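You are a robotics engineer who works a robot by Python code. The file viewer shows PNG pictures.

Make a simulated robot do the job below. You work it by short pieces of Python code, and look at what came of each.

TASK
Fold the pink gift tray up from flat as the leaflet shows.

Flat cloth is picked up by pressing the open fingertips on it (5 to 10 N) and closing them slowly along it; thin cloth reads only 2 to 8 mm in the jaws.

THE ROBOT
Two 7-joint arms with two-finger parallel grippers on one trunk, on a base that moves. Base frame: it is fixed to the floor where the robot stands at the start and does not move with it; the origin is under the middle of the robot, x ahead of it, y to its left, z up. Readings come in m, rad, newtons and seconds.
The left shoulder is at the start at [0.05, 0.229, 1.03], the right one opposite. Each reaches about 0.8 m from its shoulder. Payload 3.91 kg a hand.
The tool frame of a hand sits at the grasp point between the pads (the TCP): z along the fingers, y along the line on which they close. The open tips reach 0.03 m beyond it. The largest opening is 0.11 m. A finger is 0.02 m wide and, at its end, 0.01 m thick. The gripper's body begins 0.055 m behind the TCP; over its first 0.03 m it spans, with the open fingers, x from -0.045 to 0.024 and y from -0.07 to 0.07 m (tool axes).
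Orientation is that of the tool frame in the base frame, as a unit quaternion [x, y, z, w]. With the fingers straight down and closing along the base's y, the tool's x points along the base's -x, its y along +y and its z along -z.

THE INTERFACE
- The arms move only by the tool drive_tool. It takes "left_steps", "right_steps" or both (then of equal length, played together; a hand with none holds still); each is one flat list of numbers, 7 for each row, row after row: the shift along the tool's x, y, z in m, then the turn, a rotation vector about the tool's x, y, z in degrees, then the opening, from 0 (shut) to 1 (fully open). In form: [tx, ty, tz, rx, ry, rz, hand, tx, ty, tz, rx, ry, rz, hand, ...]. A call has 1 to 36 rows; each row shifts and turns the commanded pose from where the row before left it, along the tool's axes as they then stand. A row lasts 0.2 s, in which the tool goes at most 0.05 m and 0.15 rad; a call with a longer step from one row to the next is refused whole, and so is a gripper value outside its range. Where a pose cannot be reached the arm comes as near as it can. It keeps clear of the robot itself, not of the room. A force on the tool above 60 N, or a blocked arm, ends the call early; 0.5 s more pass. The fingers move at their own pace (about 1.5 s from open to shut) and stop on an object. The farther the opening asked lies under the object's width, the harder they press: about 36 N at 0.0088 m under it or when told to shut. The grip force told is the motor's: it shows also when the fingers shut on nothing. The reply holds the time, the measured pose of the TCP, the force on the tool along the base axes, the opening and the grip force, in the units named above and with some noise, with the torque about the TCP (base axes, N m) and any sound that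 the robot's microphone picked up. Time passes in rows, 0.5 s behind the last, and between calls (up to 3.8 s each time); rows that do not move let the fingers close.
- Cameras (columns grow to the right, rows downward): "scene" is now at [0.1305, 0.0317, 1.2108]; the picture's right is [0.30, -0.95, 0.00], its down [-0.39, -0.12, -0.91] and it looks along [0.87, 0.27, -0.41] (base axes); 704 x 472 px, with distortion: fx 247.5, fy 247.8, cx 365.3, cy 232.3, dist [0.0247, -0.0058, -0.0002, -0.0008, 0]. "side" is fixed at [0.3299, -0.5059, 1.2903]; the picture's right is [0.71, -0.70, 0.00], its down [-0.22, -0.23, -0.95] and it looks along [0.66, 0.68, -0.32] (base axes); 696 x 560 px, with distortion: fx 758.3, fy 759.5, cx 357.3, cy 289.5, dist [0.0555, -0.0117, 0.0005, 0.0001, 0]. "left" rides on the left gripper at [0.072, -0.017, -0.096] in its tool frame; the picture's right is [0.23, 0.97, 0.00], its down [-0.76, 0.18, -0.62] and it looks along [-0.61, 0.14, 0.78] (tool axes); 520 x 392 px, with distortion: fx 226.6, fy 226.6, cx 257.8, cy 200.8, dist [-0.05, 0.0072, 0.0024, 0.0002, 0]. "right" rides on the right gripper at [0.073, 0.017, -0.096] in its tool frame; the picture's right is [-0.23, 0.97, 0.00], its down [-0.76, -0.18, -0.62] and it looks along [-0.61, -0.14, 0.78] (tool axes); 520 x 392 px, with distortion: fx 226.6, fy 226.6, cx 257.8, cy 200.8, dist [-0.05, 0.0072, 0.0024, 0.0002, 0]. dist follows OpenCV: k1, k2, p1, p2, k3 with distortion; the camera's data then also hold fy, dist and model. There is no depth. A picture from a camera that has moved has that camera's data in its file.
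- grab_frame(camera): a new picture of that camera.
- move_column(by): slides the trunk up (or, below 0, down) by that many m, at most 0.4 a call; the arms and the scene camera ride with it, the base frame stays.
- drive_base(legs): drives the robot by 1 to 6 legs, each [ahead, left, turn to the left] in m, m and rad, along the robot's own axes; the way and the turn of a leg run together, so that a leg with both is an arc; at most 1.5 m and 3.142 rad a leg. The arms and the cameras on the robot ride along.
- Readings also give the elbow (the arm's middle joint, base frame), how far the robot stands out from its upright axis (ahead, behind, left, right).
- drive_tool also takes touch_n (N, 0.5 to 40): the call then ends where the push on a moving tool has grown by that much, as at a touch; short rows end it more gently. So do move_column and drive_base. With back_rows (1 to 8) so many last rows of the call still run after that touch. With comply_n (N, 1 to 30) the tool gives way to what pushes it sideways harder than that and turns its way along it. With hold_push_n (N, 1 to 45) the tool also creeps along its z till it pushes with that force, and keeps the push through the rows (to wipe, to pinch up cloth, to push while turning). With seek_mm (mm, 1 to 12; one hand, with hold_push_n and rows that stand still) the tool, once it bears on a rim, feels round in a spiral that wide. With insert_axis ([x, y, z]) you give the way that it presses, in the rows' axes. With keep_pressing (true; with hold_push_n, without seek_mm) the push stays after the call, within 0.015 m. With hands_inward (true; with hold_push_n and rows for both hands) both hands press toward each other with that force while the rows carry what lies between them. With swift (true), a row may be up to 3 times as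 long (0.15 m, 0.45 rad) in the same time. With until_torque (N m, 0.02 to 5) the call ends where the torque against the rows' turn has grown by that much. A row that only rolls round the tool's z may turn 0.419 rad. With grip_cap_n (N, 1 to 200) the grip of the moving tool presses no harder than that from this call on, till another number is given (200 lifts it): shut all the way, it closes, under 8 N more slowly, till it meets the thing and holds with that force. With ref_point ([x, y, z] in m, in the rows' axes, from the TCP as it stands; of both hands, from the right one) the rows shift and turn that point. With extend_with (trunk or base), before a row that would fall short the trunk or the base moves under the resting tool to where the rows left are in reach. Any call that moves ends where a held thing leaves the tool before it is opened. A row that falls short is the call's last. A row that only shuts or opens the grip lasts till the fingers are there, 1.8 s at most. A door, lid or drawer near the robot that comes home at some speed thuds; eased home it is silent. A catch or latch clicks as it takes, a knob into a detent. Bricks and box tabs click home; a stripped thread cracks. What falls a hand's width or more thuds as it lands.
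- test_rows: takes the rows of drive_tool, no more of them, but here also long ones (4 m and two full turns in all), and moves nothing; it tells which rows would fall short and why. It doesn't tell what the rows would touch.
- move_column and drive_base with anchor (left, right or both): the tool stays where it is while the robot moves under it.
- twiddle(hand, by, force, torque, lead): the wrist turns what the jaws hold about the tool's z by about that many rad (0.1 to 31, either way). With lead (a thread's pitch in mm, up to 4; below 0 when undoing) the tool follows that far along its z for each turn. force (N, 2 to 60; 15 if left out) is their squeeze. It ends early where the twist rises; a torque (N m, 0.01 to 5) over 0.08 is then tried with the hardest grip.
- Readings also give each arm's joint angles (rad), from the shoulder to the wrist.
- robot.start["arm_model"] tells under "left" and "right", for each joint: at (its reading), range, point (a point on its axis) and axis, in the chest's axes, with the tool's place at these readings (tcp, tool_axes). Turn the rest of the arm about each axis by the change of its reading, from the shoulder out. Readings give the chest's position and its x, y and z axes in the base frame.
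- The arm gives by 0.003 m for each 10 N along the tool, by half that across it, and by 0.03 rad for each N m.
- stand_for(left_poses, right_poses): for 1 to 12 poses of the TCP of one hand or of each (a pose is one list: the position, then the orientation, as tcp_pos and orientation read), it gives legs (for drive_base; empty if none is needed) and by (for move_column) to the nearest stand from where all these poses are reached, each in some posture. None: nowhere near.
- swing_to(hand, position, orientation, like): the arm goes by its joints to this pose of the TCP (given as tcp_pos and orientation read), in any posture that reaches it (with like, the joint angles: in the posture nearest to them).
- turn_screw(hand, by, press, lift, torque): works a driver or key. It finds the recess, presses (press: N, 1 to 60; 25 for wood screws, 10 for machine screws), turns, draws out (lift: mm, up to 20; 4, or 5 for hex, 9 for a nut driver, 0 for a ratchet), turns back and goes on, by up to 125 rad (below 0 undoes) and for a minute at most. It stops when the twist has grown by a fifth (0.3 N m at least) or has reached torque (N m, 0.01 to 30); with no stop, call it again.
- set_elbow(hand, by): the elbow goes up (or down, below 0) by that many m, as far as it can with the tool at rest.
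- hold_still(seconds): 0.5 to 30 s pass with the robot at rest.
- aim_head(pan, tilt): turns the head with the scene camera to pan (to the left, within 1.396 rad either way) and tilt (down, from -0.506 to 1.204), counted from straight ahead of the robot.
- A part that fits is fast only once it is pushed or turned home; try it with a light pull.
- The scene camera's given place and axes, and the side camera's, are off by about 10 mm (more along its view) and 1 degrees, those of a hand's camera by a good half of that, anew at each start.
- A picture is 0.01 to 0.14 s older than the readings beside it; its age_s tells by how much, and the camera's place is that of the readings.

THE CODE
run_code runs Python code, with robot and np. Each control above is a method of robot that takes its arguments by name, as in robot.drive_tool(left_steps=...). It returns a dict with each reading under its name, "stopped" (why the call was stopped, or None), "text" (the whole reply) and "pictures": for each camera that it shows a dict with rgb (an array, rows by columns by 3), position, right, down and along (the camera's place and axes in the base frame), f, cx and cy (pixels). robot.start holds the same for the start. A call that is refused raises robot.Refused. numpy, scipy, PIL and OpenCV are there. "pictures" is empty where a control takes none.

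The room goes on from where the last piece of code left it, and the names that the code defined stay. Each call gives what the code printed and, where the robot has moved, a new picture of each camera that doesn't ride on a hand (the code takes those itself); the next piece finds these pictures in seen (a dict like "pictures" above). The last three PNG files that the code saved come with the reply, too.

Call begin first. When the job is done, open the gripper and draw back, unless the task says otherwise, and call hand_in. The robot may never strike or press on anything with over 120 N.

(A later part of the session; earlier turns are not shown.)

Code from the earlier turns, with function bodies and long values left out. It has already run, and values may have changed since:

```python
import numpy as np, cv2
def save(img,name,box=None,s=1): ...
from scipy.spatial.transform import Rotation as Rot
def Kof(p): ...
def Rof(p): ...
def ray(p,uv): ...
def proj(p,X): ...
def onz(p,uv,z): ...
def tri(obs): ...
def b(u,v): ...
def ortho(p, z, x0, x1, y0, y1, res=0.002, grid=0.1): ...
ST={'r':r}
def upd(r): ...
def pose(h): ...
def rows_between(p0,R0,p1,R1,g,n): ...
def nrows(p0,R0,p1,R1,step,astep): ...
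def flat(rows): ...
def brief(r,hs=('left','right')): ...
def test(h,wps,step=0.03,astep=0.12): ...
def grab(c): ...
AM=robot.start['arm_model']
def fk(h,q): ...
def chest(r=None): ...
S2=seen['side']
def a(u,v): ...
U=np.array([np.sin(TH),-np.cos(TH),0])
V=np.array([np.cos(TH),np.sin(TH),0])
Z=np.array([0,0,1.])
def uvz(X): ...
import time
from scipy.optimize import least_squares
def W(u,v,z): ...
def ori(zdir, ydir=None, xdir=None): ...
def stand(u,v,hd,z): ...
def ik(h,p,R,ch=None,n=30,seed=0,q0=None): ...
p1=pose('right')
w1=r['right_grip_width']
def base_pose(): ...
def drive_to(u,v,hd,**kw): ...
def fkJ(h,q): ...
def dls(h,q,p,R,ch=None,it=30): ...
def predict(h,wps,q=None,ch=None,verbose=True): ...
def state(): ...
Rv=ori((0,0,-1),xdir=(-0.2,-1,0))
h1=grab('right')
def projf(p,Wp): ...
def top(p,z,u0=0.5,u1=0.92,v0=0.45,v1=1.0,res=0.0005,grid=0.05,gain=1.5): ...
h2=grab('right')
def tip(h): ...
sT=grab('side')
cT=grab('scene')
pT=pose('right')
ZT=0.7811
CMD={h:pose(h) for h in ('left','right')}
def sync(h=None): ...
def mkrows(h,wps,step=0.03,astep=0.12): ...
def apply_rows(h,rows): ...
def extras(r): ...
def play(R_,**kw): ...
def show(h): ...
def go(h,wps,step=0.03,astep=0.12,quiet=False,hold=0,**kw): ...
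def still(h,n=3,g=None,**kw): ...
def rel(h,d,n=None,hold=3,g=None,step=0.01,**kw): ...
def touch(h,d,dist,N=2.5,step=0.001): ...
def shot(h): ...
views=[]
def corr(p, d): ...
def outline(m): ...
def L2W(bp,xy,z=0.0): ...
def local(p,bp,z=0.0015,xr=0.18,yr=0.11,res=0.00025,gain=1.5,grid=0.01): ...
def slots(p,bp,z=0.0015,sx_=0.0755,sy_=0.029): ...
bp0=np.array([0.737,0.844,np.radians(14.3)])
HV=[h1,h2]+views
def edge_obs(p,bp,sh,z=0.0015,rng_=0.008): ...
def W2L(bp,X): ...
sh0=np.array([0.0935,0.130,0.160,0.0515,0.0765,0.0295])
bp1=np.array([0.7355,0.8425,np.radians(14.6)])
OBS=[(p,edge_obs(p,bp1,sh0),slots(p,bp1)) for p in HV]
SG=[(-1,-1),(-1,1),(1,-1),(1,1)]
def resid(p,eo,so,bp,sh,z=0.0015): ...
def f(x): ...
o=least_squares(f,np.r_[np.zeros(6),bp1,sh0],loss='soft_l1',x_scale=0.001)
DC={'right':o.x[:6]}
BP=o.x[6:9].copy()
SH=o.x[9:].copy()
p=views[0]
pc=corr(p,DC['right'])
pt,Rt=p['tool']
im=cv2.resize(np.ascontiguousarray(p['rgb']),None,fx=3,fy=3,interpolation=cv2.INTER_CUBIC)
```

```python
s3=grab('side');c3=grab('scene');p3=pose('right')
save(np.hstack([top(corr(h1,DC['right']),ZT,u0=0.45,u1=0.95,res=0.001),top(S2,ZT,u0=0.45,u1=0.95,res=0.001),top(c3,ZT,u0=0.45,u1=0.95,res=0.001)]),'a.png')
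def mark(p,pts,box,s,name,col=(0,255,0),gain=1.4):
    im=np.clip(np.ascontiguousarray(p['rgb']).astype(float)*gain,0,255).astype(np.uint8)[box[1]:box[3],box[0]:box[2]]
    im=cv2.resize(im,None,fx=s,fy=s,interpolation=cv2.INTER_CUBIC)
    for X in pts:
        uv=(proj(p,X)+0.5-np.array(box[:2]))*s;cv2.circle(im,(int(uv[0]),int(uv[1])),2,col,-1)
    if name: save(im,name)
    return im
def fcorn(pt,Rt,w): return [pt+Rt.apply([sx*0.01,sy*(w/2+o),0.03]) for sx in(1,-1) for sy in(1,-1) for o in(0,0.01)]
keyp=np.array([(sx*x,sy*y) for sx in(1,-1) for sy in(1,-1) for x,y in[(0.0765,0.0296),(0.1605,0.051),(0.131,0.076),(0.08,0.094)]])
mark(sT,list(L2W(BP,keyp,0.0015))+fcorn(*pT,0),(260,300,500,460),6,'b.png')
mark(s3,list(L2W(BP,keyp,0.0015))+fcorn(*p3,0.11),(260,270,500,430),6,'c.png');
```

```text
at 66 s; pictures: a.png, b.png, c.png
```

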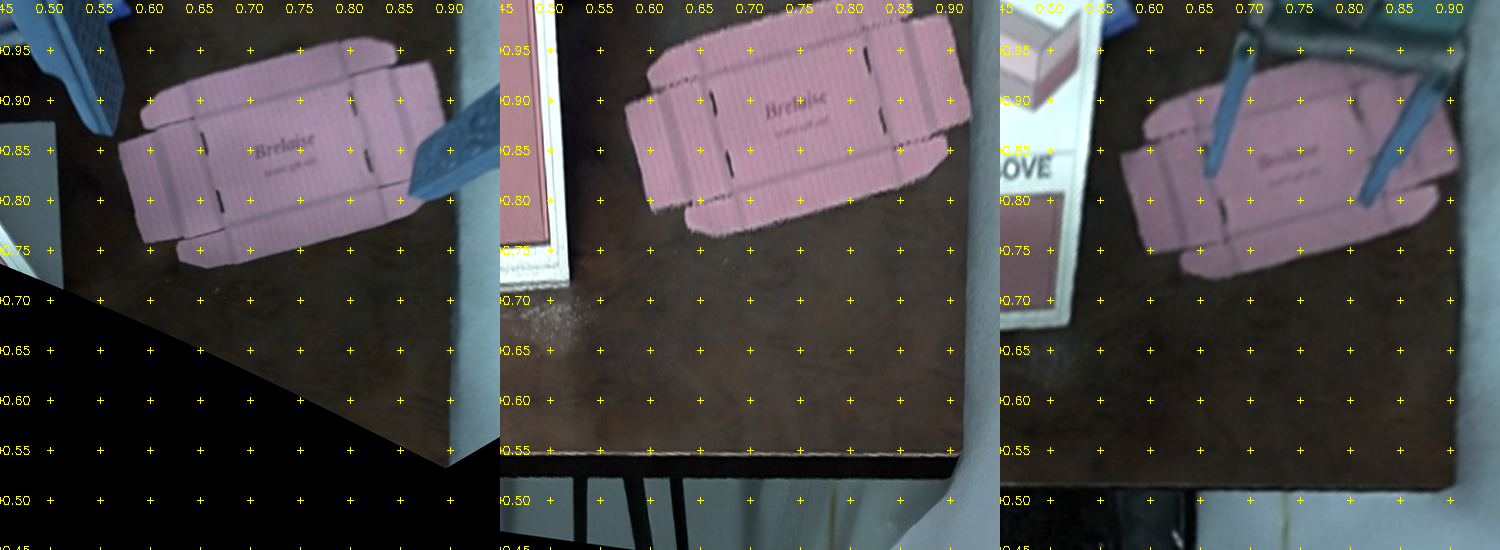

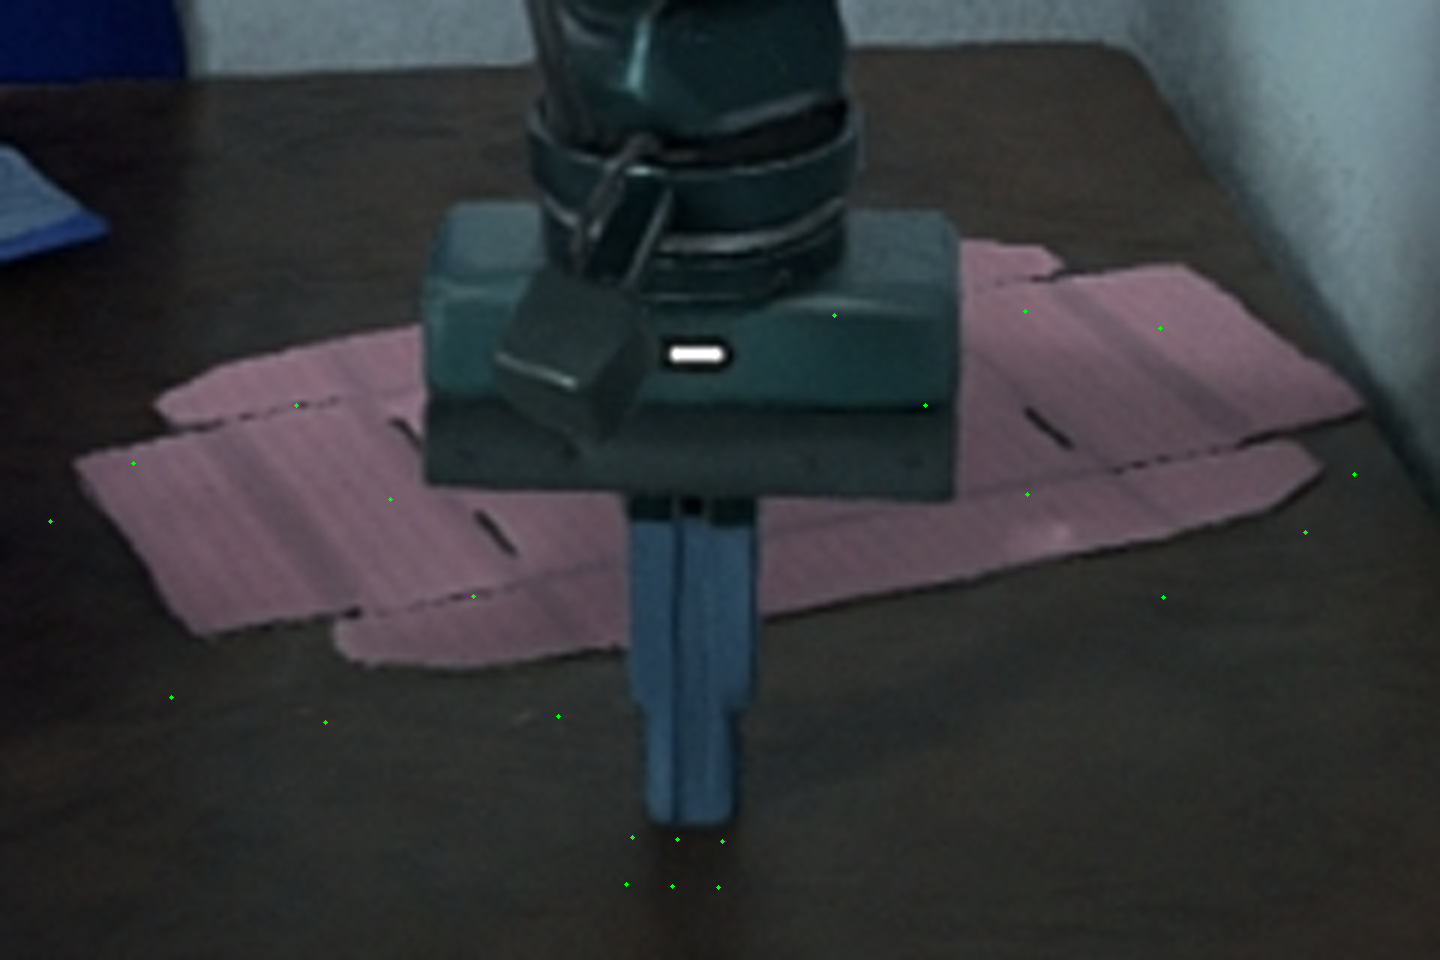

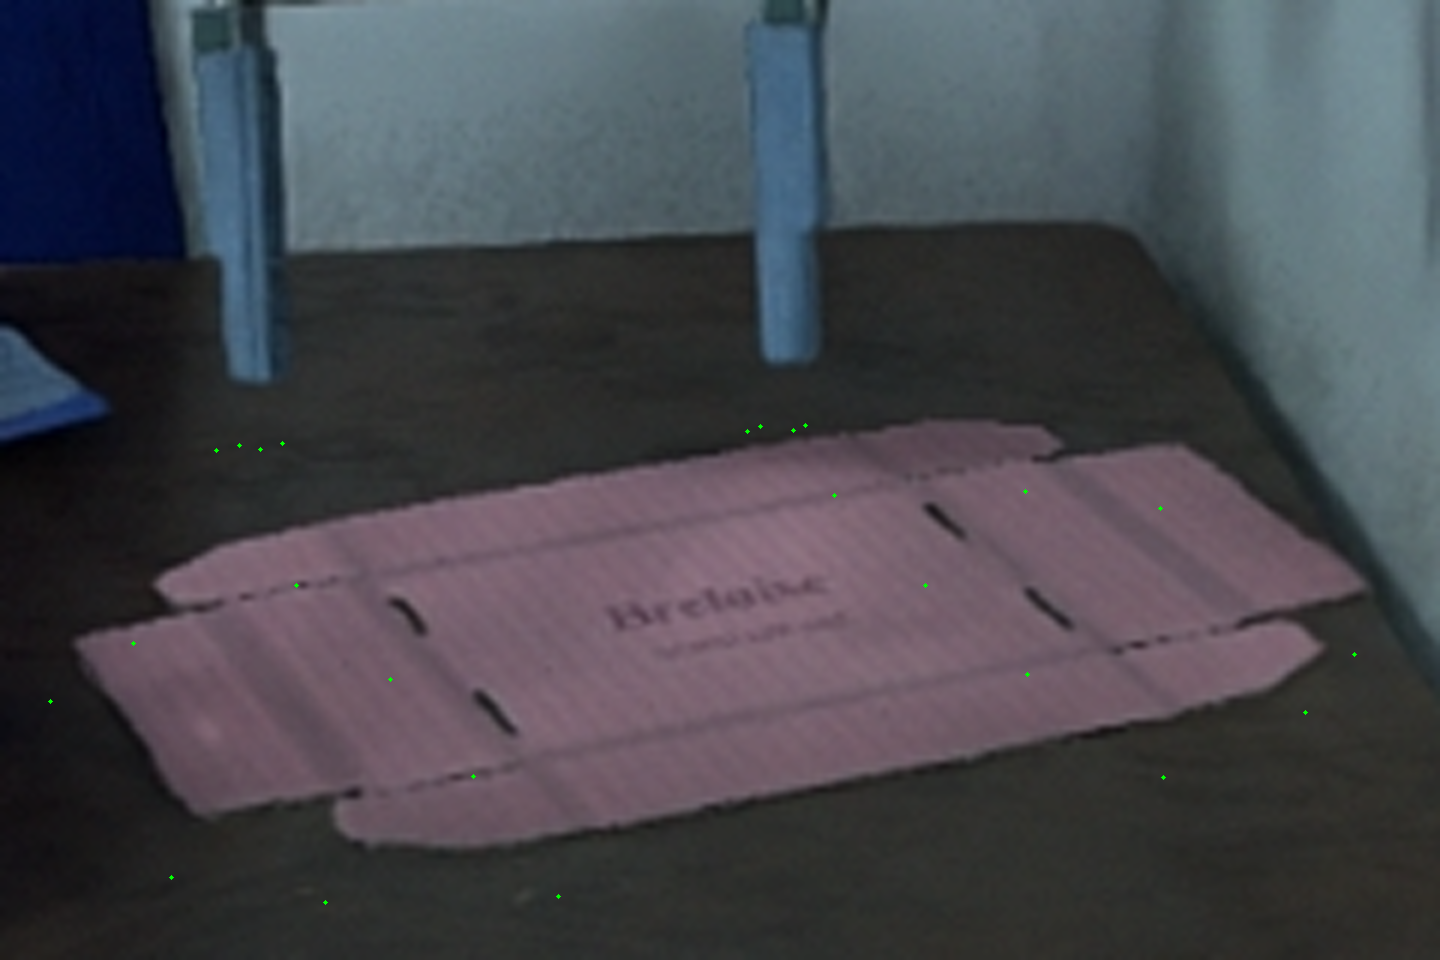

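```python
def c_(u,v): return (260+u/6-0.5,270+v/6-0.5)
def b_(u,v): return (260+u/6-0.5,300+v/6-0.5)
obsS=[(L2W(BP,np.array(xy),0.0012),c_(*uv)) for xy,uv in [((-0.0765,0.0296),(409,615)),((-0.0765,-0.0296),(495,712)),((0.0765,0.0296),(945,521)),((0.0765,-0.0296),(1050,607)),((-0.1605,0.051),(75,640)),((-0.1605,-0.051),(197,815)),((0.1605,0.051),(1183,445)),((0.1605,-0.051),(1370,588))]]
obsS+=[(p3[0]+p3[1].apply([0,0.06,0.03]),c_(256,382)),(p3[0]+p3[1].apply([0,-0.06,0.03]),c_(790,362)),(pT[0]+pT[1].apply([0.009,0,0.03]),b_(688,826))]
# close-up fingertips from the earlier picture (near edge, middle of the finger)
obsS+=[(p1[0]+p1[1].apply([0.009,w1/2+0.005,0.03]),(365/2-0.5,667/2-0.5)),(p1[0]+p1[1].apply([0.009,-w1/2-0.005,0.03]),(624/2-0.5,686/2-0.5))]
def f(d):
    pc=corr(s3,d);return np.r_[np.array([proj(pc,X)-uv for X,uv in obsS]).ravel()/0.5,d[:3]/0.01,d[3:]/0.017]
o=least_squares(f,np.zeros(6),x_scale=0.001,loss='soft_l1');print(o.x,(o.fun[:-6]*0.5).round(1));DC['side']=o.x
# scene: outline fit
d=np.zeros(6)
for it,rg in enumerate((0.014,0.01,0.008)):
    eos=[(p,edge_obs(corr(p,d),BP,SH,rng_=rg)) for p in (c3,cT)]
    def f(d_):
        r_=[]
        for p,eo in eos: r_+=resid(corr(p,d_),eo,{},BP,SH)
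        return np.r_[np.array(r_)/0.001,d_[:3]/0.01,d_[3:]/0.017]
    o=least_squares(f,d,x_scale=0.001,loss='soft_l1');d=o.x;print([len(e[1]) for e in eos],d,np.std(o.fun[:-6]))
DC['scene']=d
save(np.hstack([top(corr(h1,DC['right']),ZT,u0=0.45,u1=0.95,res=0.001),top(corr(S2,DC['side']),ZT,u0=0.45,u1=0.95,res=0.001),top(corr(c3,d),ZT,u0=0.45,u1=0.95,res=0.001)]),'a.png')
```

```text
[ 0.0034  0.0018  0.0072 -0.0132 -0.0064  0.0048] [-0.1  0.3 -0.7  0.3  0.1 -0.1 -0.2  0.3 -1.3 -0.1 -1.5  0.2 -0.1 -0.4  1.2 -0.1  1.2  0.1  0.5 -0.1  0.6 -1.1  0.5 -0.2 -0.6  0.2]
[19, 15] [-0.0034 -0.0071  0.0085 -0.0028 -0.0052  0.0041] 2.0392972692364055
[27, 23] [-0.0029 -0.0061  0.0104 -0.0016 -0.0074  0.01  ] 0.44726211361189366
[27, 22] [-0.0031 -0.0063  0.0105 -0.0018 -0.0071  0.0102] 0.38408370977470074
at 66 s; pictures: a.png
```

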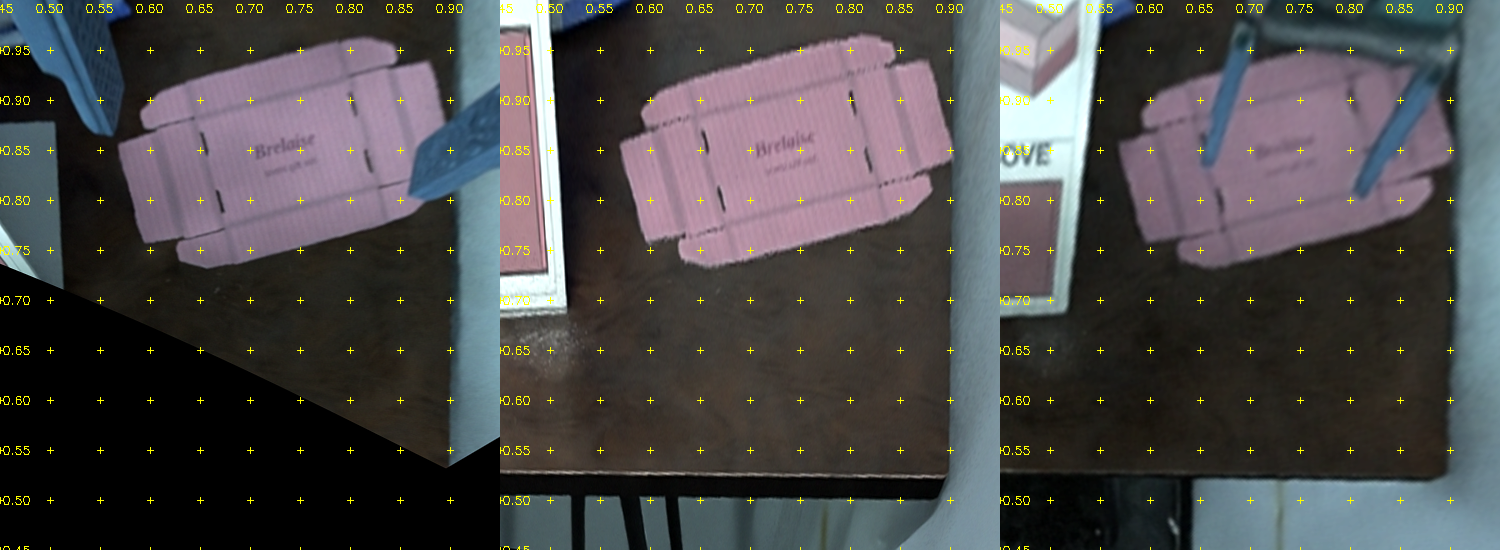

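```python
def wrist_ik(h,Wp,zdir,ch):
    # sweep swivel: return list of (elbow uvz, margin, q) ignoring joint 7
    c0,Rc=ch;out=[]
    R=ori(zdir,xdir=(0.01,-1,0.013));p=Wp+R.apply([0,0,-0.03])
    lo,hi=np.array(AM[h]['range']).T
    for seed in ([0.7,0.6,-1.0,1.4,-2.0,1.6,0],[1.2,0.5,-1.6,1.4,-1.8,1.3,0],[1.7,0.4,-2.3,1.4,-1.5,0.9,0]):
        q=np.array(seed,float);pl=Rc.T@(p-c0);zl=Rc.T@R.apply([0,0,1])
        for k in range(25):
            pp,RR,pts,J=fkJ(h,q);z=RR[:,2];Pz=np.eye(3)-np.outer(z,z)
            e=np.r_[pl-pp,0.3*np.cross(z,zl)];J=np.vstack([J[:3],0.3*Pz@J[3:]])[:,:6]
            if np.linalg.norm(e)<5e-4: break
            dq=J.T@np.linalg.solve(J@J.T+1e-4*np.eye(6),e)
            blk=((q[:6]<=lo[:6]+0.0801)&(dq<0))|((q[:6]>=hi[:6]-0.0801)&(dq>0))
            if blk.any(): J[:,blk]=0;dq=J.T@np.linalg.solve(J@J.T+1e-4*np.eye(6),e)
            q[:6]=np.clip(q[:6]+dq*min(1,0.5/(1e-9+np.abs(dq).max())),lo[:6]+0.08,hi[:6]-0.08)
        if np.linalg.norm(e)<1e-3: out.append((uvz(c0+Rc@pts[3]),np.minimum(q-lo,hi-q)[:6].min(),q.copy()))
    return out
RP=[((0.71,0.52),(0,0,-1)),((0.71,0.73),(0,0,-1)),((0.83,0.62),(0,0,-1)),((0.78,0.55),(0,0,-1))]
LP=[((0.63,0.62),(0.6,0,-1)),((0.60,0.62),(0,0,-1)),((0.57,0.68),(0,0,-1))]
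t0=time.time()
for hd in (15,25,35,45):
  for u,v in ((0.26,0.24),(0.30,0.20),(0.30,0.25),(0.34,0.20),(0.34,0.25)):
    ch=stand(u,v,hd,1.25);s=''
    for (pu,pv),zd in RP:
        o_=wrist_ik('right',W(pu,pv,ZT),zd,ch);s+=' %.2f/%.2f'%(min(x[0][0] for x in o_),max(x[0][0] for x in o_)) if o_ else '    --    '
    s+=' | '
    for (pu,pv),zd in LP:
        o_=wrist_ik('left',W(pu,pv,ZT),zd,ch);s+=' %.2f'%(max(x[1] for x in o_)) if o_ else '  -- '
    print(hd,u,v,s)
print(time.time()-t0)
```

```text
15 0.26 0.24  0.70/0.73    --        --     0.69/0.72 |  0.59 0.29 0.41
15 0.3 0.2  0.72/0.75    --        --     0.70/0.73 |  0.73 0.47 0.56
15 0.3 0.25  0.73/0.77    --        --     0.73/0.76 |  0.57 0.47 0.59
15 0.34 0.2  0.75/0.79    --        --     0.74/0.77 |  0.67 0.62 0.72
15 0.34 0.25  0.77/0.81    --     0.72/0.74 0.77/0.80 |  0.49 0.61 0.73
25 0.26 0.24  0.73/0.76    --        --     0.72/0.75 |  0.33  --   -- 
25 0.3 0.2  0.75/0.78    --        --     0.75/0.77 |  0.48 0.12 0.15
25 0.3 0.25  0.77/0.80    --     0.73/0.75 0.77/0.80 |  0.49 0.19 0.29
25 0.34 0.2  0.78/0.82    --     0.73/0.74 0.78/0.81 |  0.63 0.35 0.42
25 0.34 0.25  0.80/0.84    --     0.77/0.80 0.80/0.84 |  0.62 0.36 0.47
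35 0.26 0.24  0.76/0.78 0.62/0.62 0.72/0.74 0.75/0.78 |   --   --   -- 
35 0.3 0.2  0.78/0.81    --     0.74/0.75 0.78/0.80 |  0.19  --   -- 
35 0.3 0.25  0.80/0.82 0.68/0.70 0.77/0.79 0.80/0.82 |  0.25  --   -- 
35 0.34 0.2  0.81/0.84    --     0.78/0.80 0.81/0.84 |  0.38  --   -- 
35 0.34 0.25  0.83/0.86 0.72/0.74 0.81/0.83 0.83/0.86 |  0.41 0.10 0.17
45 0.26 0.24  0.78/0.80 0.68/0.70 0.75/0.77 0.78/0.79 |   --   --   -- 
45 0.3 0.2  0.81/0.82 0.67/0.69 0.77/0.79 0.80/0.82 |   --   --   -- 
45 0.3 0.25  0.82/0.83 0.73/0.75 0.80/0.81 0.82/0.83 |   --   --   -- 
45 0.34 0.2  0.84/0.86 0.71/0.73 0.81/0.83 0.84/0.86 |  0.09  --   -- 
45 0.34 0.25  0.86/0.87 0.76/0.78 0.84/0.85 0.86/0.87 |  0.18  --   -- 
2.4788403511047363
at 66 s; pictures: none, as the robot has not moved
```

```python
sync()
p,R=CMD['left']
Rl=Rot.from_euler('z',np.radians(-85))*R
test('left',[(p,Rl)])
go('left',[(p,Rl)])
l1=shot('left');save(np.clip(l1['rgb']*1.6,0,255),'a.png',None,2.5)
save(top(l1,0.25,u0=-0.1,u1=0.95,v0=-0.25,v1=0.8,res=0.001,grid=0.1,gain=2),'b.png')
```

```text
every row is in reach
left tip [-0.064   0.5118  1.2403] F [-0.  -0.1  0. ] T [ 0.   -0.02 -0.03] w 0.1097 elb [-0.129  0.227  1.387] cmd-err [0.0004 0.     0.0001]
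at 70 s; pictures: scene, side, a.png, b.png
```

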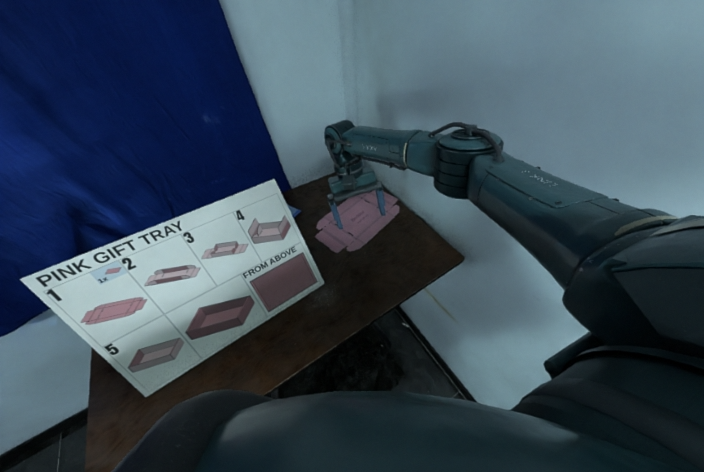

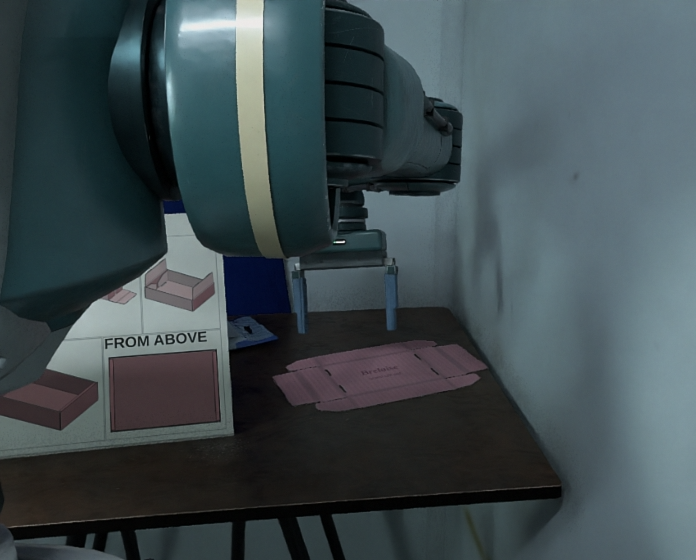

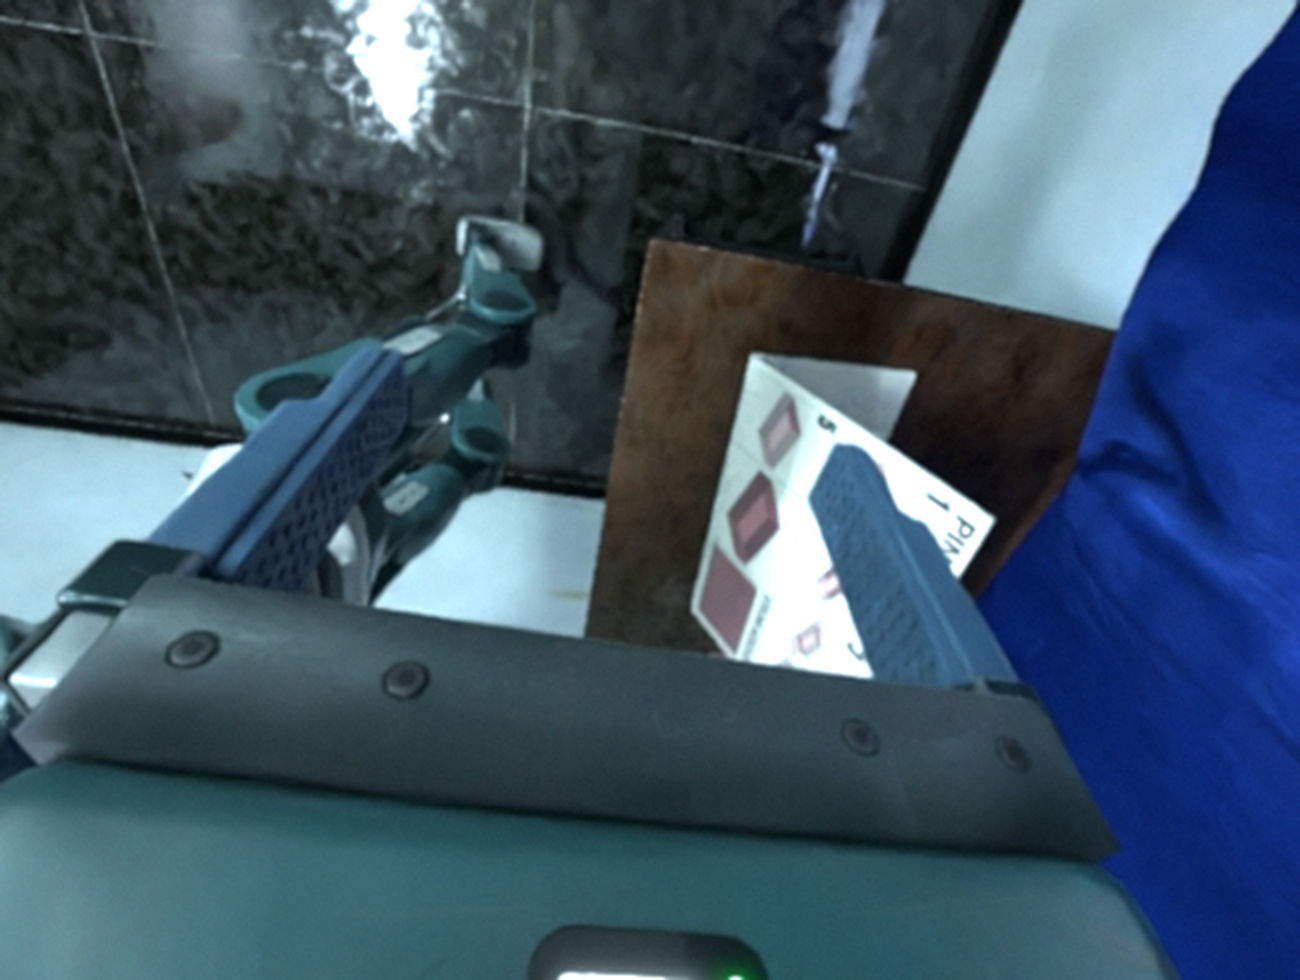

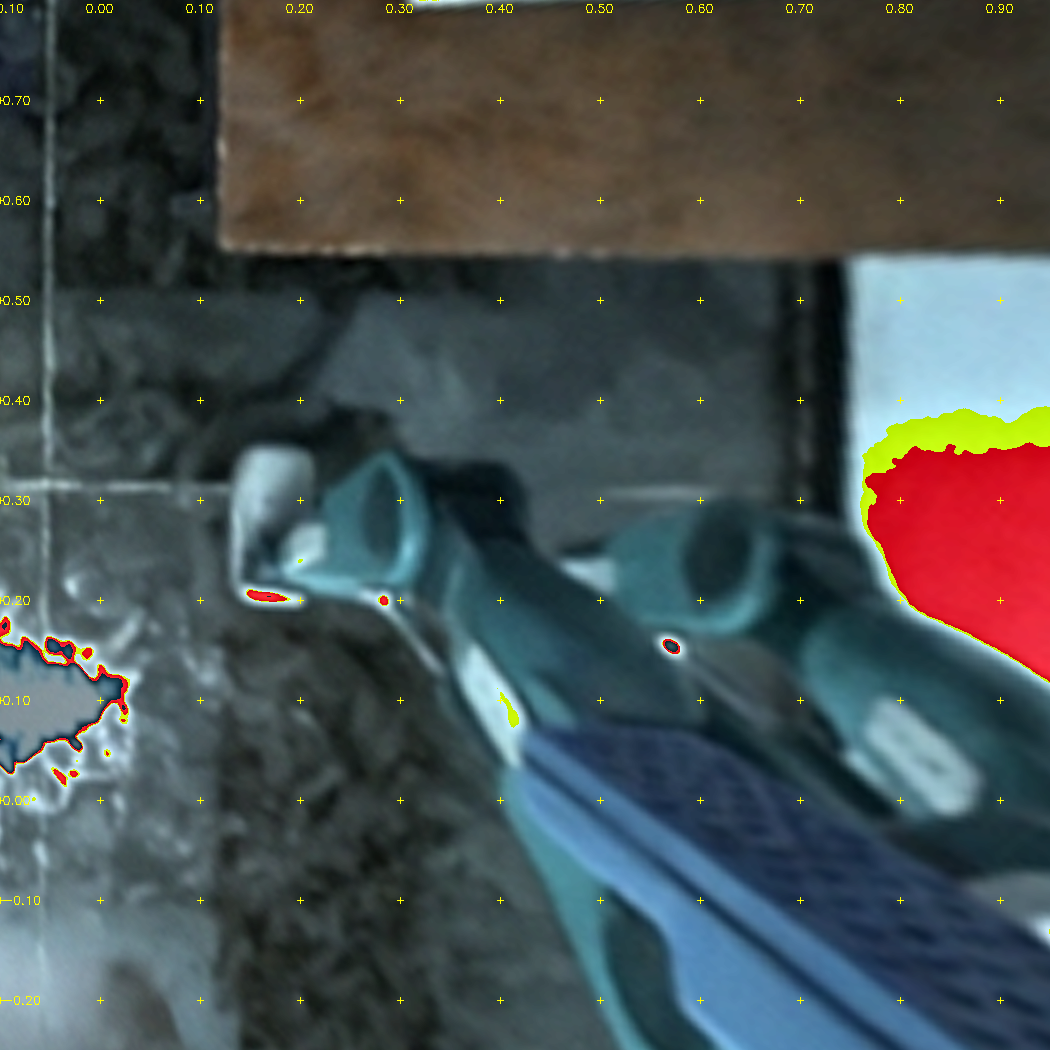

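```python
for hd in (15,22,29):
  for u,v in ((0.28,0.28),(0.31,0.28),(0.34,0.28),(0.28,0.32),(0.31,0.32),(0.34,0.32)):
    ch=stand(u,v,hd,1.25);s=''
    for (pu,pv),zd in RP:
        o_=wrist_ik('right',W(pu,pv,ZT),zd,ch);s+=' %.2f/%.2f'%(min(x[0][0] for x in o_),max(x[0][0] for x in o_)) if o_ else '    --    '
    s+=' | '
    for (pu,pv),zd in LP:
        o_=wrist_ik('left',W(pu,pv,ZT),zd,ch);s+=' %.2f'%(max(x[1] for x in o_)) if o_ else '  -- '
    print(hd,u,v,s)
```

```text
15 0.28 0.28  0.73/0.77    --     0.68/0.68 0.72/0.76 |  0.52 0.38 0.51
15 0.31 0.28  0.75/0.79    --     0.72/0.74 0.75/0.79 |  0.46 0.49 0.62
15 0.34 0.28  0.78/0.82    --     0.75/0.78 0.78/0.82 |  0.40 0.58 0.72
15 0.28 0.32  0.73/0.78 0.62/0.62 0.71/0.74 0.74/0.78 |  0.42 0.35 0.50
15 0.31 0.32  0.76/0.80 0.66/0.67 0.74/0.77 0.76/0.80 |  0.35 0.45 0.60
15 0.34 0.32  0.78/0.83 0.69/0.71 0.77/0.80 0.79/0.83 |  0.29 0.54 0.69
22 0.28 0.28  0.75/0.79    --     0.72/0.74 0.75/0.78 |  0.48 0.18 0.31
22 0.31 0.28  0.77/0.81 0.65/0.65 0.75/0.78 0.78/0.81 |  0.54 0.31 0.44
22 0.34 0.28  0.80/0.84 0.68/0.69 0.78/0.81 0.80/0.84 |  0.49 0.42 0.55
22 0.28 0.32  0.76/0.79 0.67/0.69 0.74/0.77 0.76/0.79 |  0.45 0.17 0.32
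22 0.31 0.32  0.78/0.82 0.70/0.72 0.77/0.80 0.78/0.82 |  0.43 0.29 0.43
22 0.34 0.32  0.81/0.85 0.72/0.75 0.80/0.83 0.81/0.85 |  0.38 0.39 0.54
29 0.28 0.28  0.77/0.80 0.67/0.68 0.74/0.77 0.77/0.80 |  0.32  --  0.08
29 0.31 0.28  0.80/0.83 0.69/0.71 0.77/0.80 0.80/0.83 |  0.43 0.13 0.25
29 0.34 0.28  0.82/0.85 0.72/0.74 0.80/0.83 0.82/0.86 |  0.53 0.26 0.37
29 0.28 0.32  0.78/0.81 0.70/0.73 0.76/0.79 0.78/0.81 |  0.31  --  0.12
29 0.31 0.32  0.80/0.84 0.73/0.75 0.79/0.82 0.81/0.84 |  0.41 0.13 0.26
29 0.34 0.32  0.83/0.86 0.75/0.78 0.82/0.85 0.83/0.86 |  0.45 0.24 0.37
at 70 s; pictures: none, as the robot has not moved
```

```python
def cam(c):
    p=grab(c);return corr(p,DC[c]) if c in DC else p
def shot(h):
    upd(robot.hold_still(seconds=0.5));p=cam(h);p['tool']=pose(h);return p
def lori(bp,zdir,xdir=None,ydir=None):
    Rz=Rot.from_euler('z',bp[2])
    return ori(Rz.apply(zdir),xdir=None if xdir is None else Rz.apply(xdir),ydir=None if ydir is None else Rz.apply(ydir))
def tcp_for(Pw,R,pt=(0,0,0.03)): return np.array(Pw)-R.apply(pt)
def lowedge(R):
    # point of the fingertip (tool axes, y=0) that is lowest
    xz=R.apply([1,0,0])[2]
    return (0,0,0.03) if abs(xz)<0.02 else (-0.01*np.sign(xz),0,0.03)
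def LP_(bp,x,y,z): return L2W(bp,np.array([x,y]),z)
tl=np.tan(np.radians(20))
Rdrag=lori(BP,(0,tl,-1),xdir=(0,1,0))
Rmid=ori((0,0,-1),xdir=(-1,0,0))
wp=[(W(0.68,0.74,0.93),Rmid,0.8),(tcp_for(LP_(BP,0,-0.035,0.03),Rdrag,lowedge(Rdrag)),Rdrag)]
predict('right',wp+[(tcp_for(LP_(BP,0,-0.035,0.0),Rdrag,lowedge(Rdrag)),Rdrag)]);test('right',wp)
go('right',wp,hold=2)
h=shot('right');save(h['rgb'],'a.png',None,2)
```

```text
right q [ 1.05  0.42 -1.33  0.57 -1.72  0.85 -0.34] elbow [0.74  0.474 1.109] wrist [0.762 0.75  0.991] max u 0.791 err 0.0002
every row is in reach
right tip [0.7405 0.8221 0.8146] F [-0.1 -0.6  0. ] T [ 0.01 -0.   -0.02] w 0.0876 elb [0.76  0.469 1.119] cmd-err [0.0019 0.0003 0.    ]
at 75 s; pictures: scene, side, a.png
```

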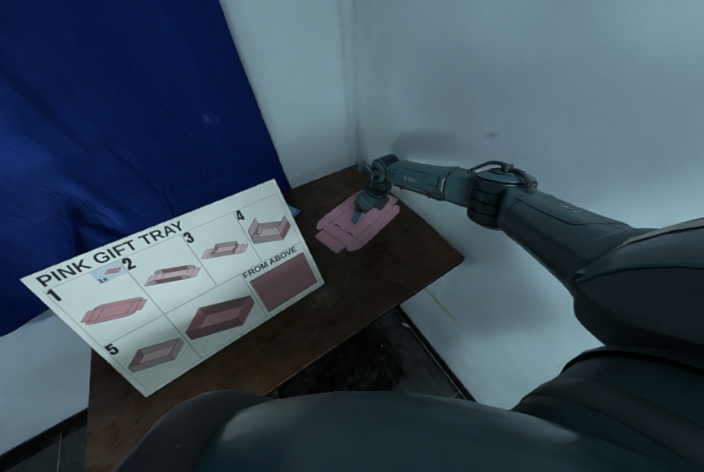

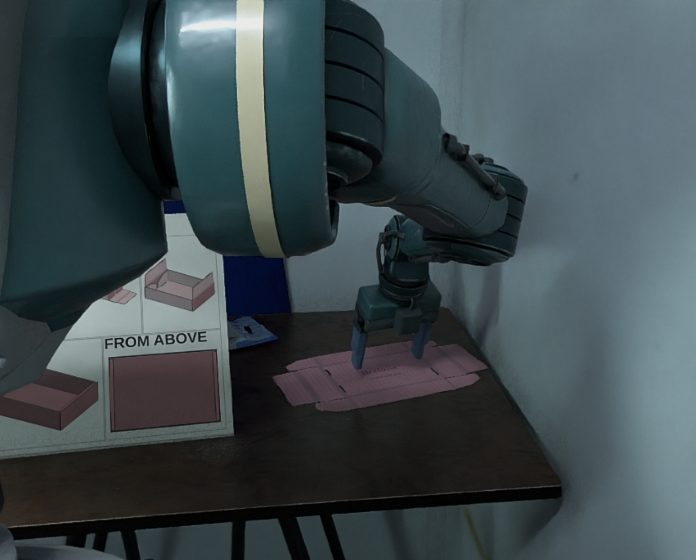

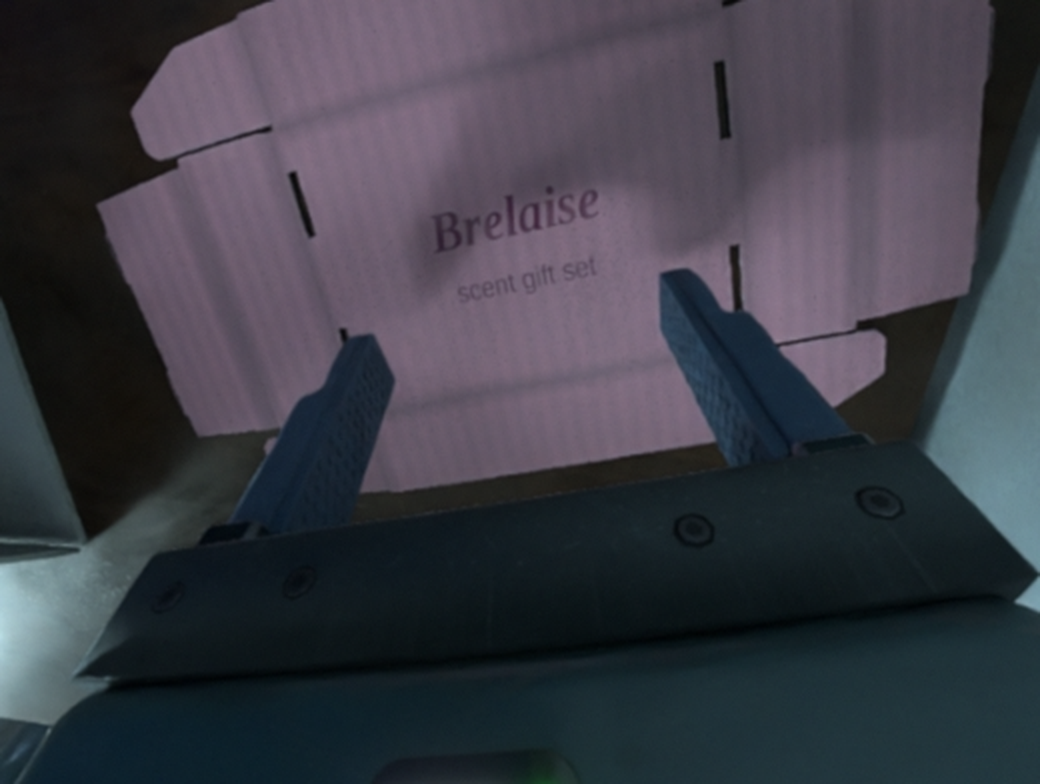

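```python
hr=grab('right')
OBS.append((hr,edge_obs(corr(hr,DC['right']),BP,SH),slots(corr(hr,DC['right']),BP)));print(len(OBS[-1][1]),{k:v[1] for k,v in OBS[-1][2].items()})
def f(x):
    r_=[]
    for p,eo,so in OBS: r_+=resid(corr(p,x[:6]),eo,so,x[6:9],x[9:15])
    return np.r_[np.array(r_)/0.0005,x[:3]/0.005,x[3:6]/0.01]
o=least_squares(f,np.r_[DC['right'],BP,SH],loss='soft_l1',x_scale=0.001)
print(o.x[:6],o.x[6:8],np.degrees(o.x[8]),o.x[9:],np.std(o.fun[:-6])*0.5,'mm')
DC['right']=o.x[:6];BP=o.x[6:9].copy();SH=o.x[9:].copy()
def low(h):
    p,R=pose(h);w=ST['r'][h+'_grip_width']
    return min((p+R.apply([sx*0.01,sy*(w/2+o_),0.03]))[2] for sx in(1,-1) for sy in(1,-1) for o_ in (0,0.01))-ZT
rel('right',(0,0,-0.023),hold=1);print(low('right'))
touch('right',(0,0,-1),0.012,N=3);print(low('right'))
rel('right',(0,0,-0.0015));print(low('right'))
rel('right',(-0.02,-0.025,0),step=0.005);print(low('right'))
```

```text
23 {1: array([-0.0773,  0.0329])}
[-0.0016  0.0021  0.0018 -0.0071  0.0123 -0.004 ] [0.7352 0.8487] 15.397109916505768 [0.0938 0.1306 0.1601 0.052  0.0763 0.0296] 0.505265701410872 mm
right tip [0.7411 0.8221 0.7913] F [0.4 0.4 0.7] T [-0.02  0.03 -0.01] w 0.0876 elb [0.745 0.474 1.114] cmd-err [0.0012 0.0003 0.0003]
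0.006623287205365314
  ! ["stopped in row 9 (right hand): the force on the tool changed by as much as was asked; the commanded pose now lies on the row's line, as far along as the tool got"]
right tip [0.7401 0.8224 0.7847] F [ 0.5 -0.4  0.4] T [-0.01  0.01 -0.01] w 0.0876 elb [0.74  0.475 1.109] cmd-err [ 0.0001 -0.      0.    ]
0.00011056905202655454
right tip [0.7408 0.8245 0.7857] F [ 0.9 -1.1  3.1] T [-0.06 -0.06 -0.03] w 0.0875 elb [0.739 0.476 1.109] cmd-err [-0.0006 -0.0021 -0.0025]
0.0011106433601262289
right tip [0.7208 0.7977 0.7851] F [0.8 2.  2.9] T [ 0.    0.   -0.01] w 0.0875 elb [0.772 0.45  1.108] cmd-err [-0.0007 -0.0002 -0.0018]
0.00048433682050630367
at 82 s; pictures: scene, side
```

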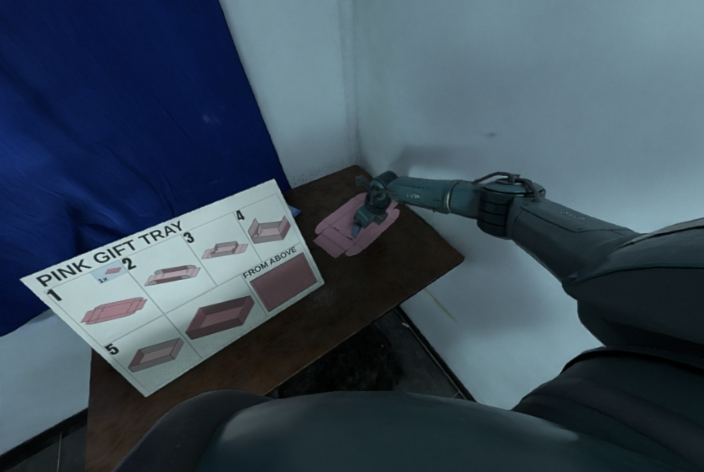

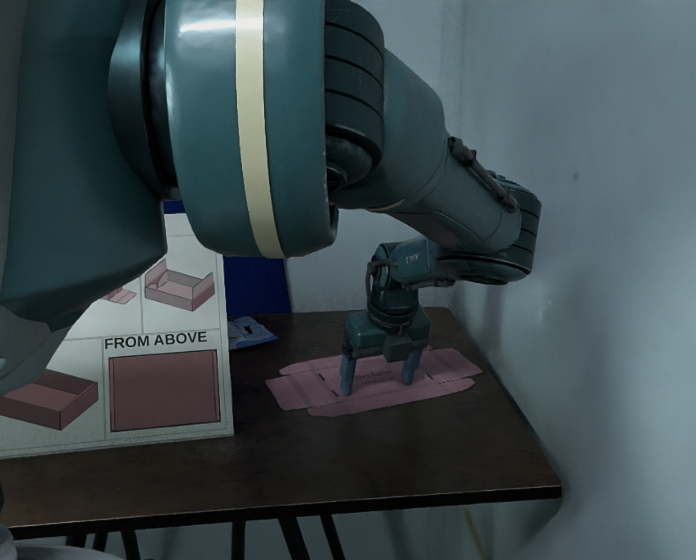

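```python
def fitpose(ps,bp,use=None,rngs=(0.015,0.008,0.005),verbose=True):
    bp=np.array(bp,float)
    for rg in rngs:
        eos=[(p,[e for e in edge_obs(p,bp,SH,z=0.001,rng_=rg) if use is None or use(e)],slots(p,bp,z=0.001)) for p in ps]
        def f(b_):
            r_=[]
            for p,eo,so in eos: r_+=resid(p,eo,so,b_,SH,z=0.001)
            return np.r_[np.array(r_)/0.0007,(b_-bp)/np.array([0.05,0.05,0.5])]
        o=least_squares(f,bp,x_scale=0.001,loss='soft_l1');bp=o.x
    if verbose: print('blank',bp[:2].round(4),'%.1f deg'%np.degrees(bp[2]),[(len(e[1]),len(e[2])) for e in eos],'rms %.2f mm'%(np.std(o.fun[:-3])*0.7))
    return bp
g_=BP+np.array([-0.02,-0.025,0])
fitpose([cam('side')],g_);BP=fitpose([cam('right')],g_)
def drag_wp(h,bp_from,bp_to,n=1):
    p,R=CMD[h];out=[]
    for k in range(1,n+1):
        b_=bp_from+(np.array(bp_to)-bp_from)*k/n
        Rz=Rot.from_euler('z',b_[2]-bp_from[2])
        out.append((W(b_[0],b_[1],0)+Rz.apply(p-W(bp_from[0],bp_from[1],0)),Rz*R))
    return out
tg=np.array([0.70,0.74,0.0])
wp=drag_wp('right',BP,tg,3);predict('right',wp)
```

```text
blank [0.7246 0.8335] 14.9 deg [(15, 3)] rms 1.00 mm
numpy/_core/_methods.py:222: RuntimeWarning: Degrees of freedom <= 0 for slice
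  ret = _var(a, axis=axis, dtype=dtype, out=out, ddof=ddof,
numpy/_core/_methods.py:180: RuntimeWarning: invalid value encountered in divide
  arrmean = um.true_divide(arrmean, div, out=arrmean,
numpy/_core/_methods.py:214: RuntimeWarning: invalid value encountered in scalar divide
  ret = ret.dtype.type(ret / rcount)
blank [0.7232 0.8903] 8.2 deg [(0, 0)] rms nan mm
right q [ 0.86  0.93 -1.47  1.69 -2.32  0.88  0.7 ] elbow [0.851 0.353 1.119] wrist [0.692 0.573 0.99 ] max u 0.851 err 0.0001
at 82 s; pictures: none, as the robot has not moved
```

```python
BP=np.array([0.7246,0.8335,np.radians(14.9)])
hs=cam('right');ss=cam('side')
save(np.vstack([local(hs,BP,res=0.0004),local(ss,BP,res=0.0004)]),'a.png');save(hs['rgb'],'b.png',None,2)
```

```text
at 82 s; pictures: a.png, b.png
```

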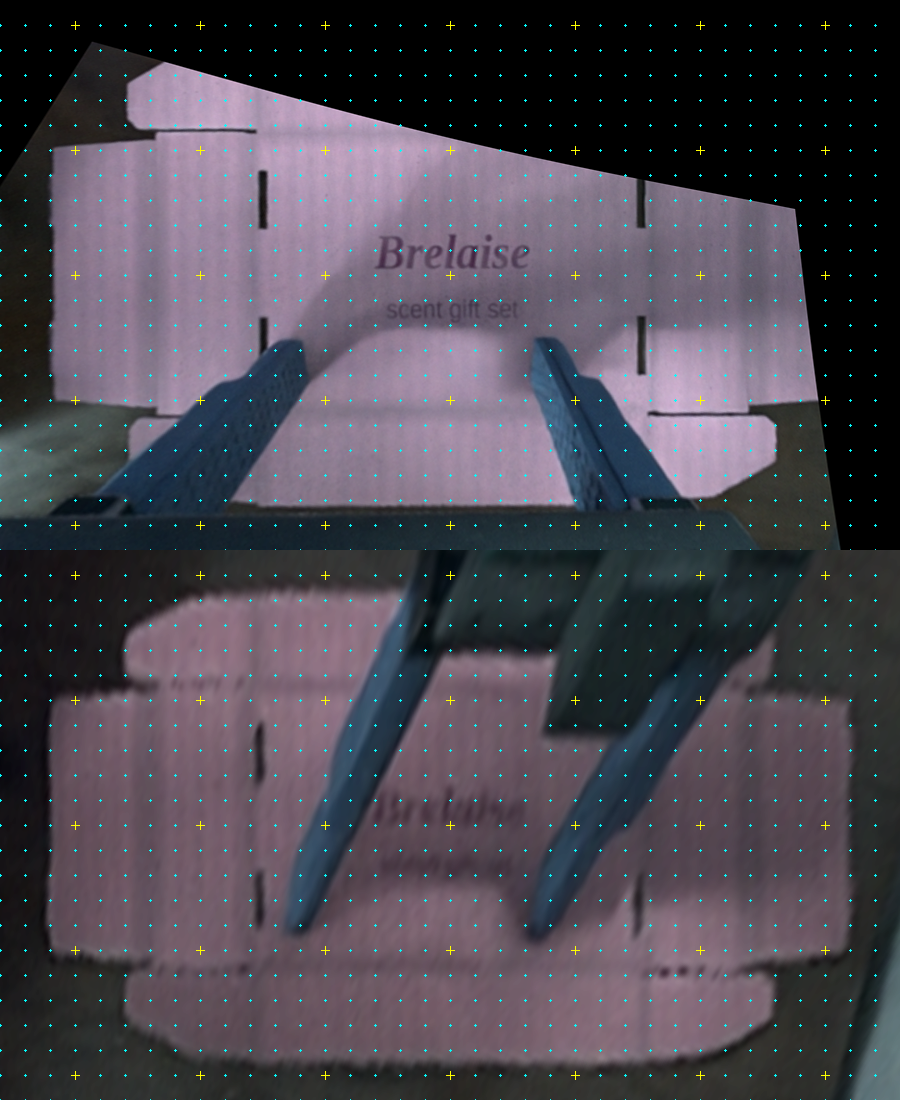

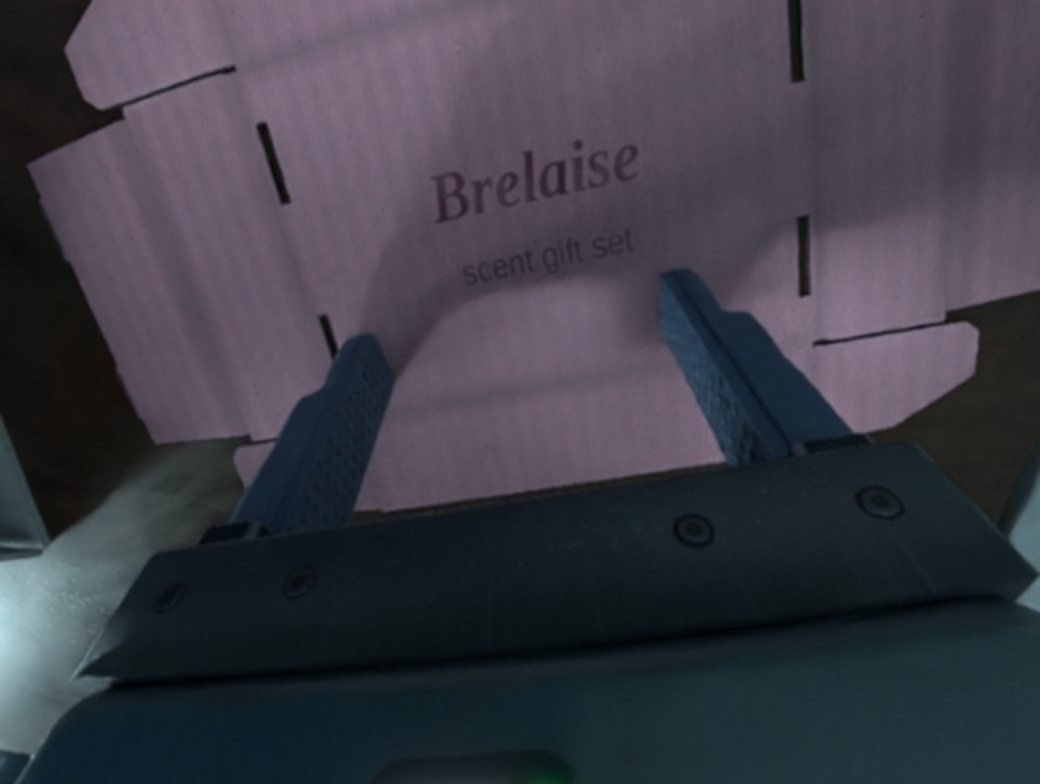

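```python
def edge_obs(p,bp,sh,z=0.0015,rng_=0.008):
    Yw,Xe,Xi,Yi=sh[:4];out=[];items=[]
    for sx in(1,-1):
        for sy in(1,-1):
            items+=[((sx*x,sy*Yw),(0,sy),0) for x in (0.01,0.03,0.05,0.068)]
            items+=[((sx*Xe,sy*y),(sx,0),1) for y in (0.066,0.07)]
            items+=[((sx*Xi,sy*y),(sx,0),2) for y in (0.003,0.009)]
            items+=[((sx*x,sy*Yi),(0,sy),3) for x in (0.143,0.149)]
    img=np.ascontiguousarray(p['rgb']).astype(np.float32)
    for c,n,k in items:
        t=np.arange(-rng_,rng_,0.0002);xy=np.array(c)+t[:,None]*np.array(n);tang=np.array([n[1],n[0]]);acc=0
        for o in(-0.002,0,0.002):
            u,v=projf(p,L2W(bp,xy+o*tang,z))
            acc=acc+cv2.remap(img,u[None].astype(np.float32),v[None].astype(np.float32),cv2.INTER_LINEAR)[0]/3
        if u.min()<2 or v.min()<2 or u.max()>img.shape[1]-3 or v.max()>img.shape[0]-3: continue
        i_,o_=acc[:8].mean(0),acc[-8:].mean(0)
        if not(i_[0]>1.1*i_[1] and i_[0]>45 and o_[0]<0.62*i_[0] and o_[2]<=o_[0]+4): continue
        if ((acc[:,2]-acc[:,0])>5+0.15*acc[:,0]).any(): continue
        mid=(i_[0]+o_[0])/2;j=np.argmax(acc[:,0]<mid)
        tt=t[j-1]+0.0002*(acc[j-1,0]-mid)/(acc[j-1,0]-acc[j,0])
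        out.append((proj(p,L2W(bp,np.array(c)+tt*np.array(n),z)),np.array(n),k,c))
    return out
fitpose([hs],BP,rngs=(0.006,0.004));BP=fitpose([ss],BP,rngs=(0.008,0.006))
rel('right',(0,0,-0.002))
tg=BP+np.array([-0.01,-0.03,-np.radians(5)])
go('right',drag_wp('right',BP,tg,1),step=0.004,hold=3)
print('target',tg[:2],np.degrees(tg[2]));BP=fitpose([cam('side')],tg)
```

```text
blank [0.7252 0.8347] 15.0 deg [(14, 1)] rms 0.32 mm
blank [0.7246 0.8336] 14.9 deg [(35, 3)] rms 1.14 mm
right tip [0.7208 0.7977 0.785 ] F [0.7 0.  7. ] T [0.05 0.   0.03] w 0.0875 elb [0.768 0.451 1.11 ] cmd-err [-0.0007 -0.0002 -0.0037]
right tip [0.7069 0.7692 0.7849] F [1.5 2.3 6.2] T [ 0.05  0.15 -0.04] w 0.0871 elb [0.796 0.428 1.109] cmd-err [ 0.0001 -0.0011 -0.0036]
target [0.7146 0.8036] 9.883718921857534
blank [0.7161 0.8122] 12.3 deg [(34, 2)] rms 1.17 mm
at 86 s; pictures: scene, side
```

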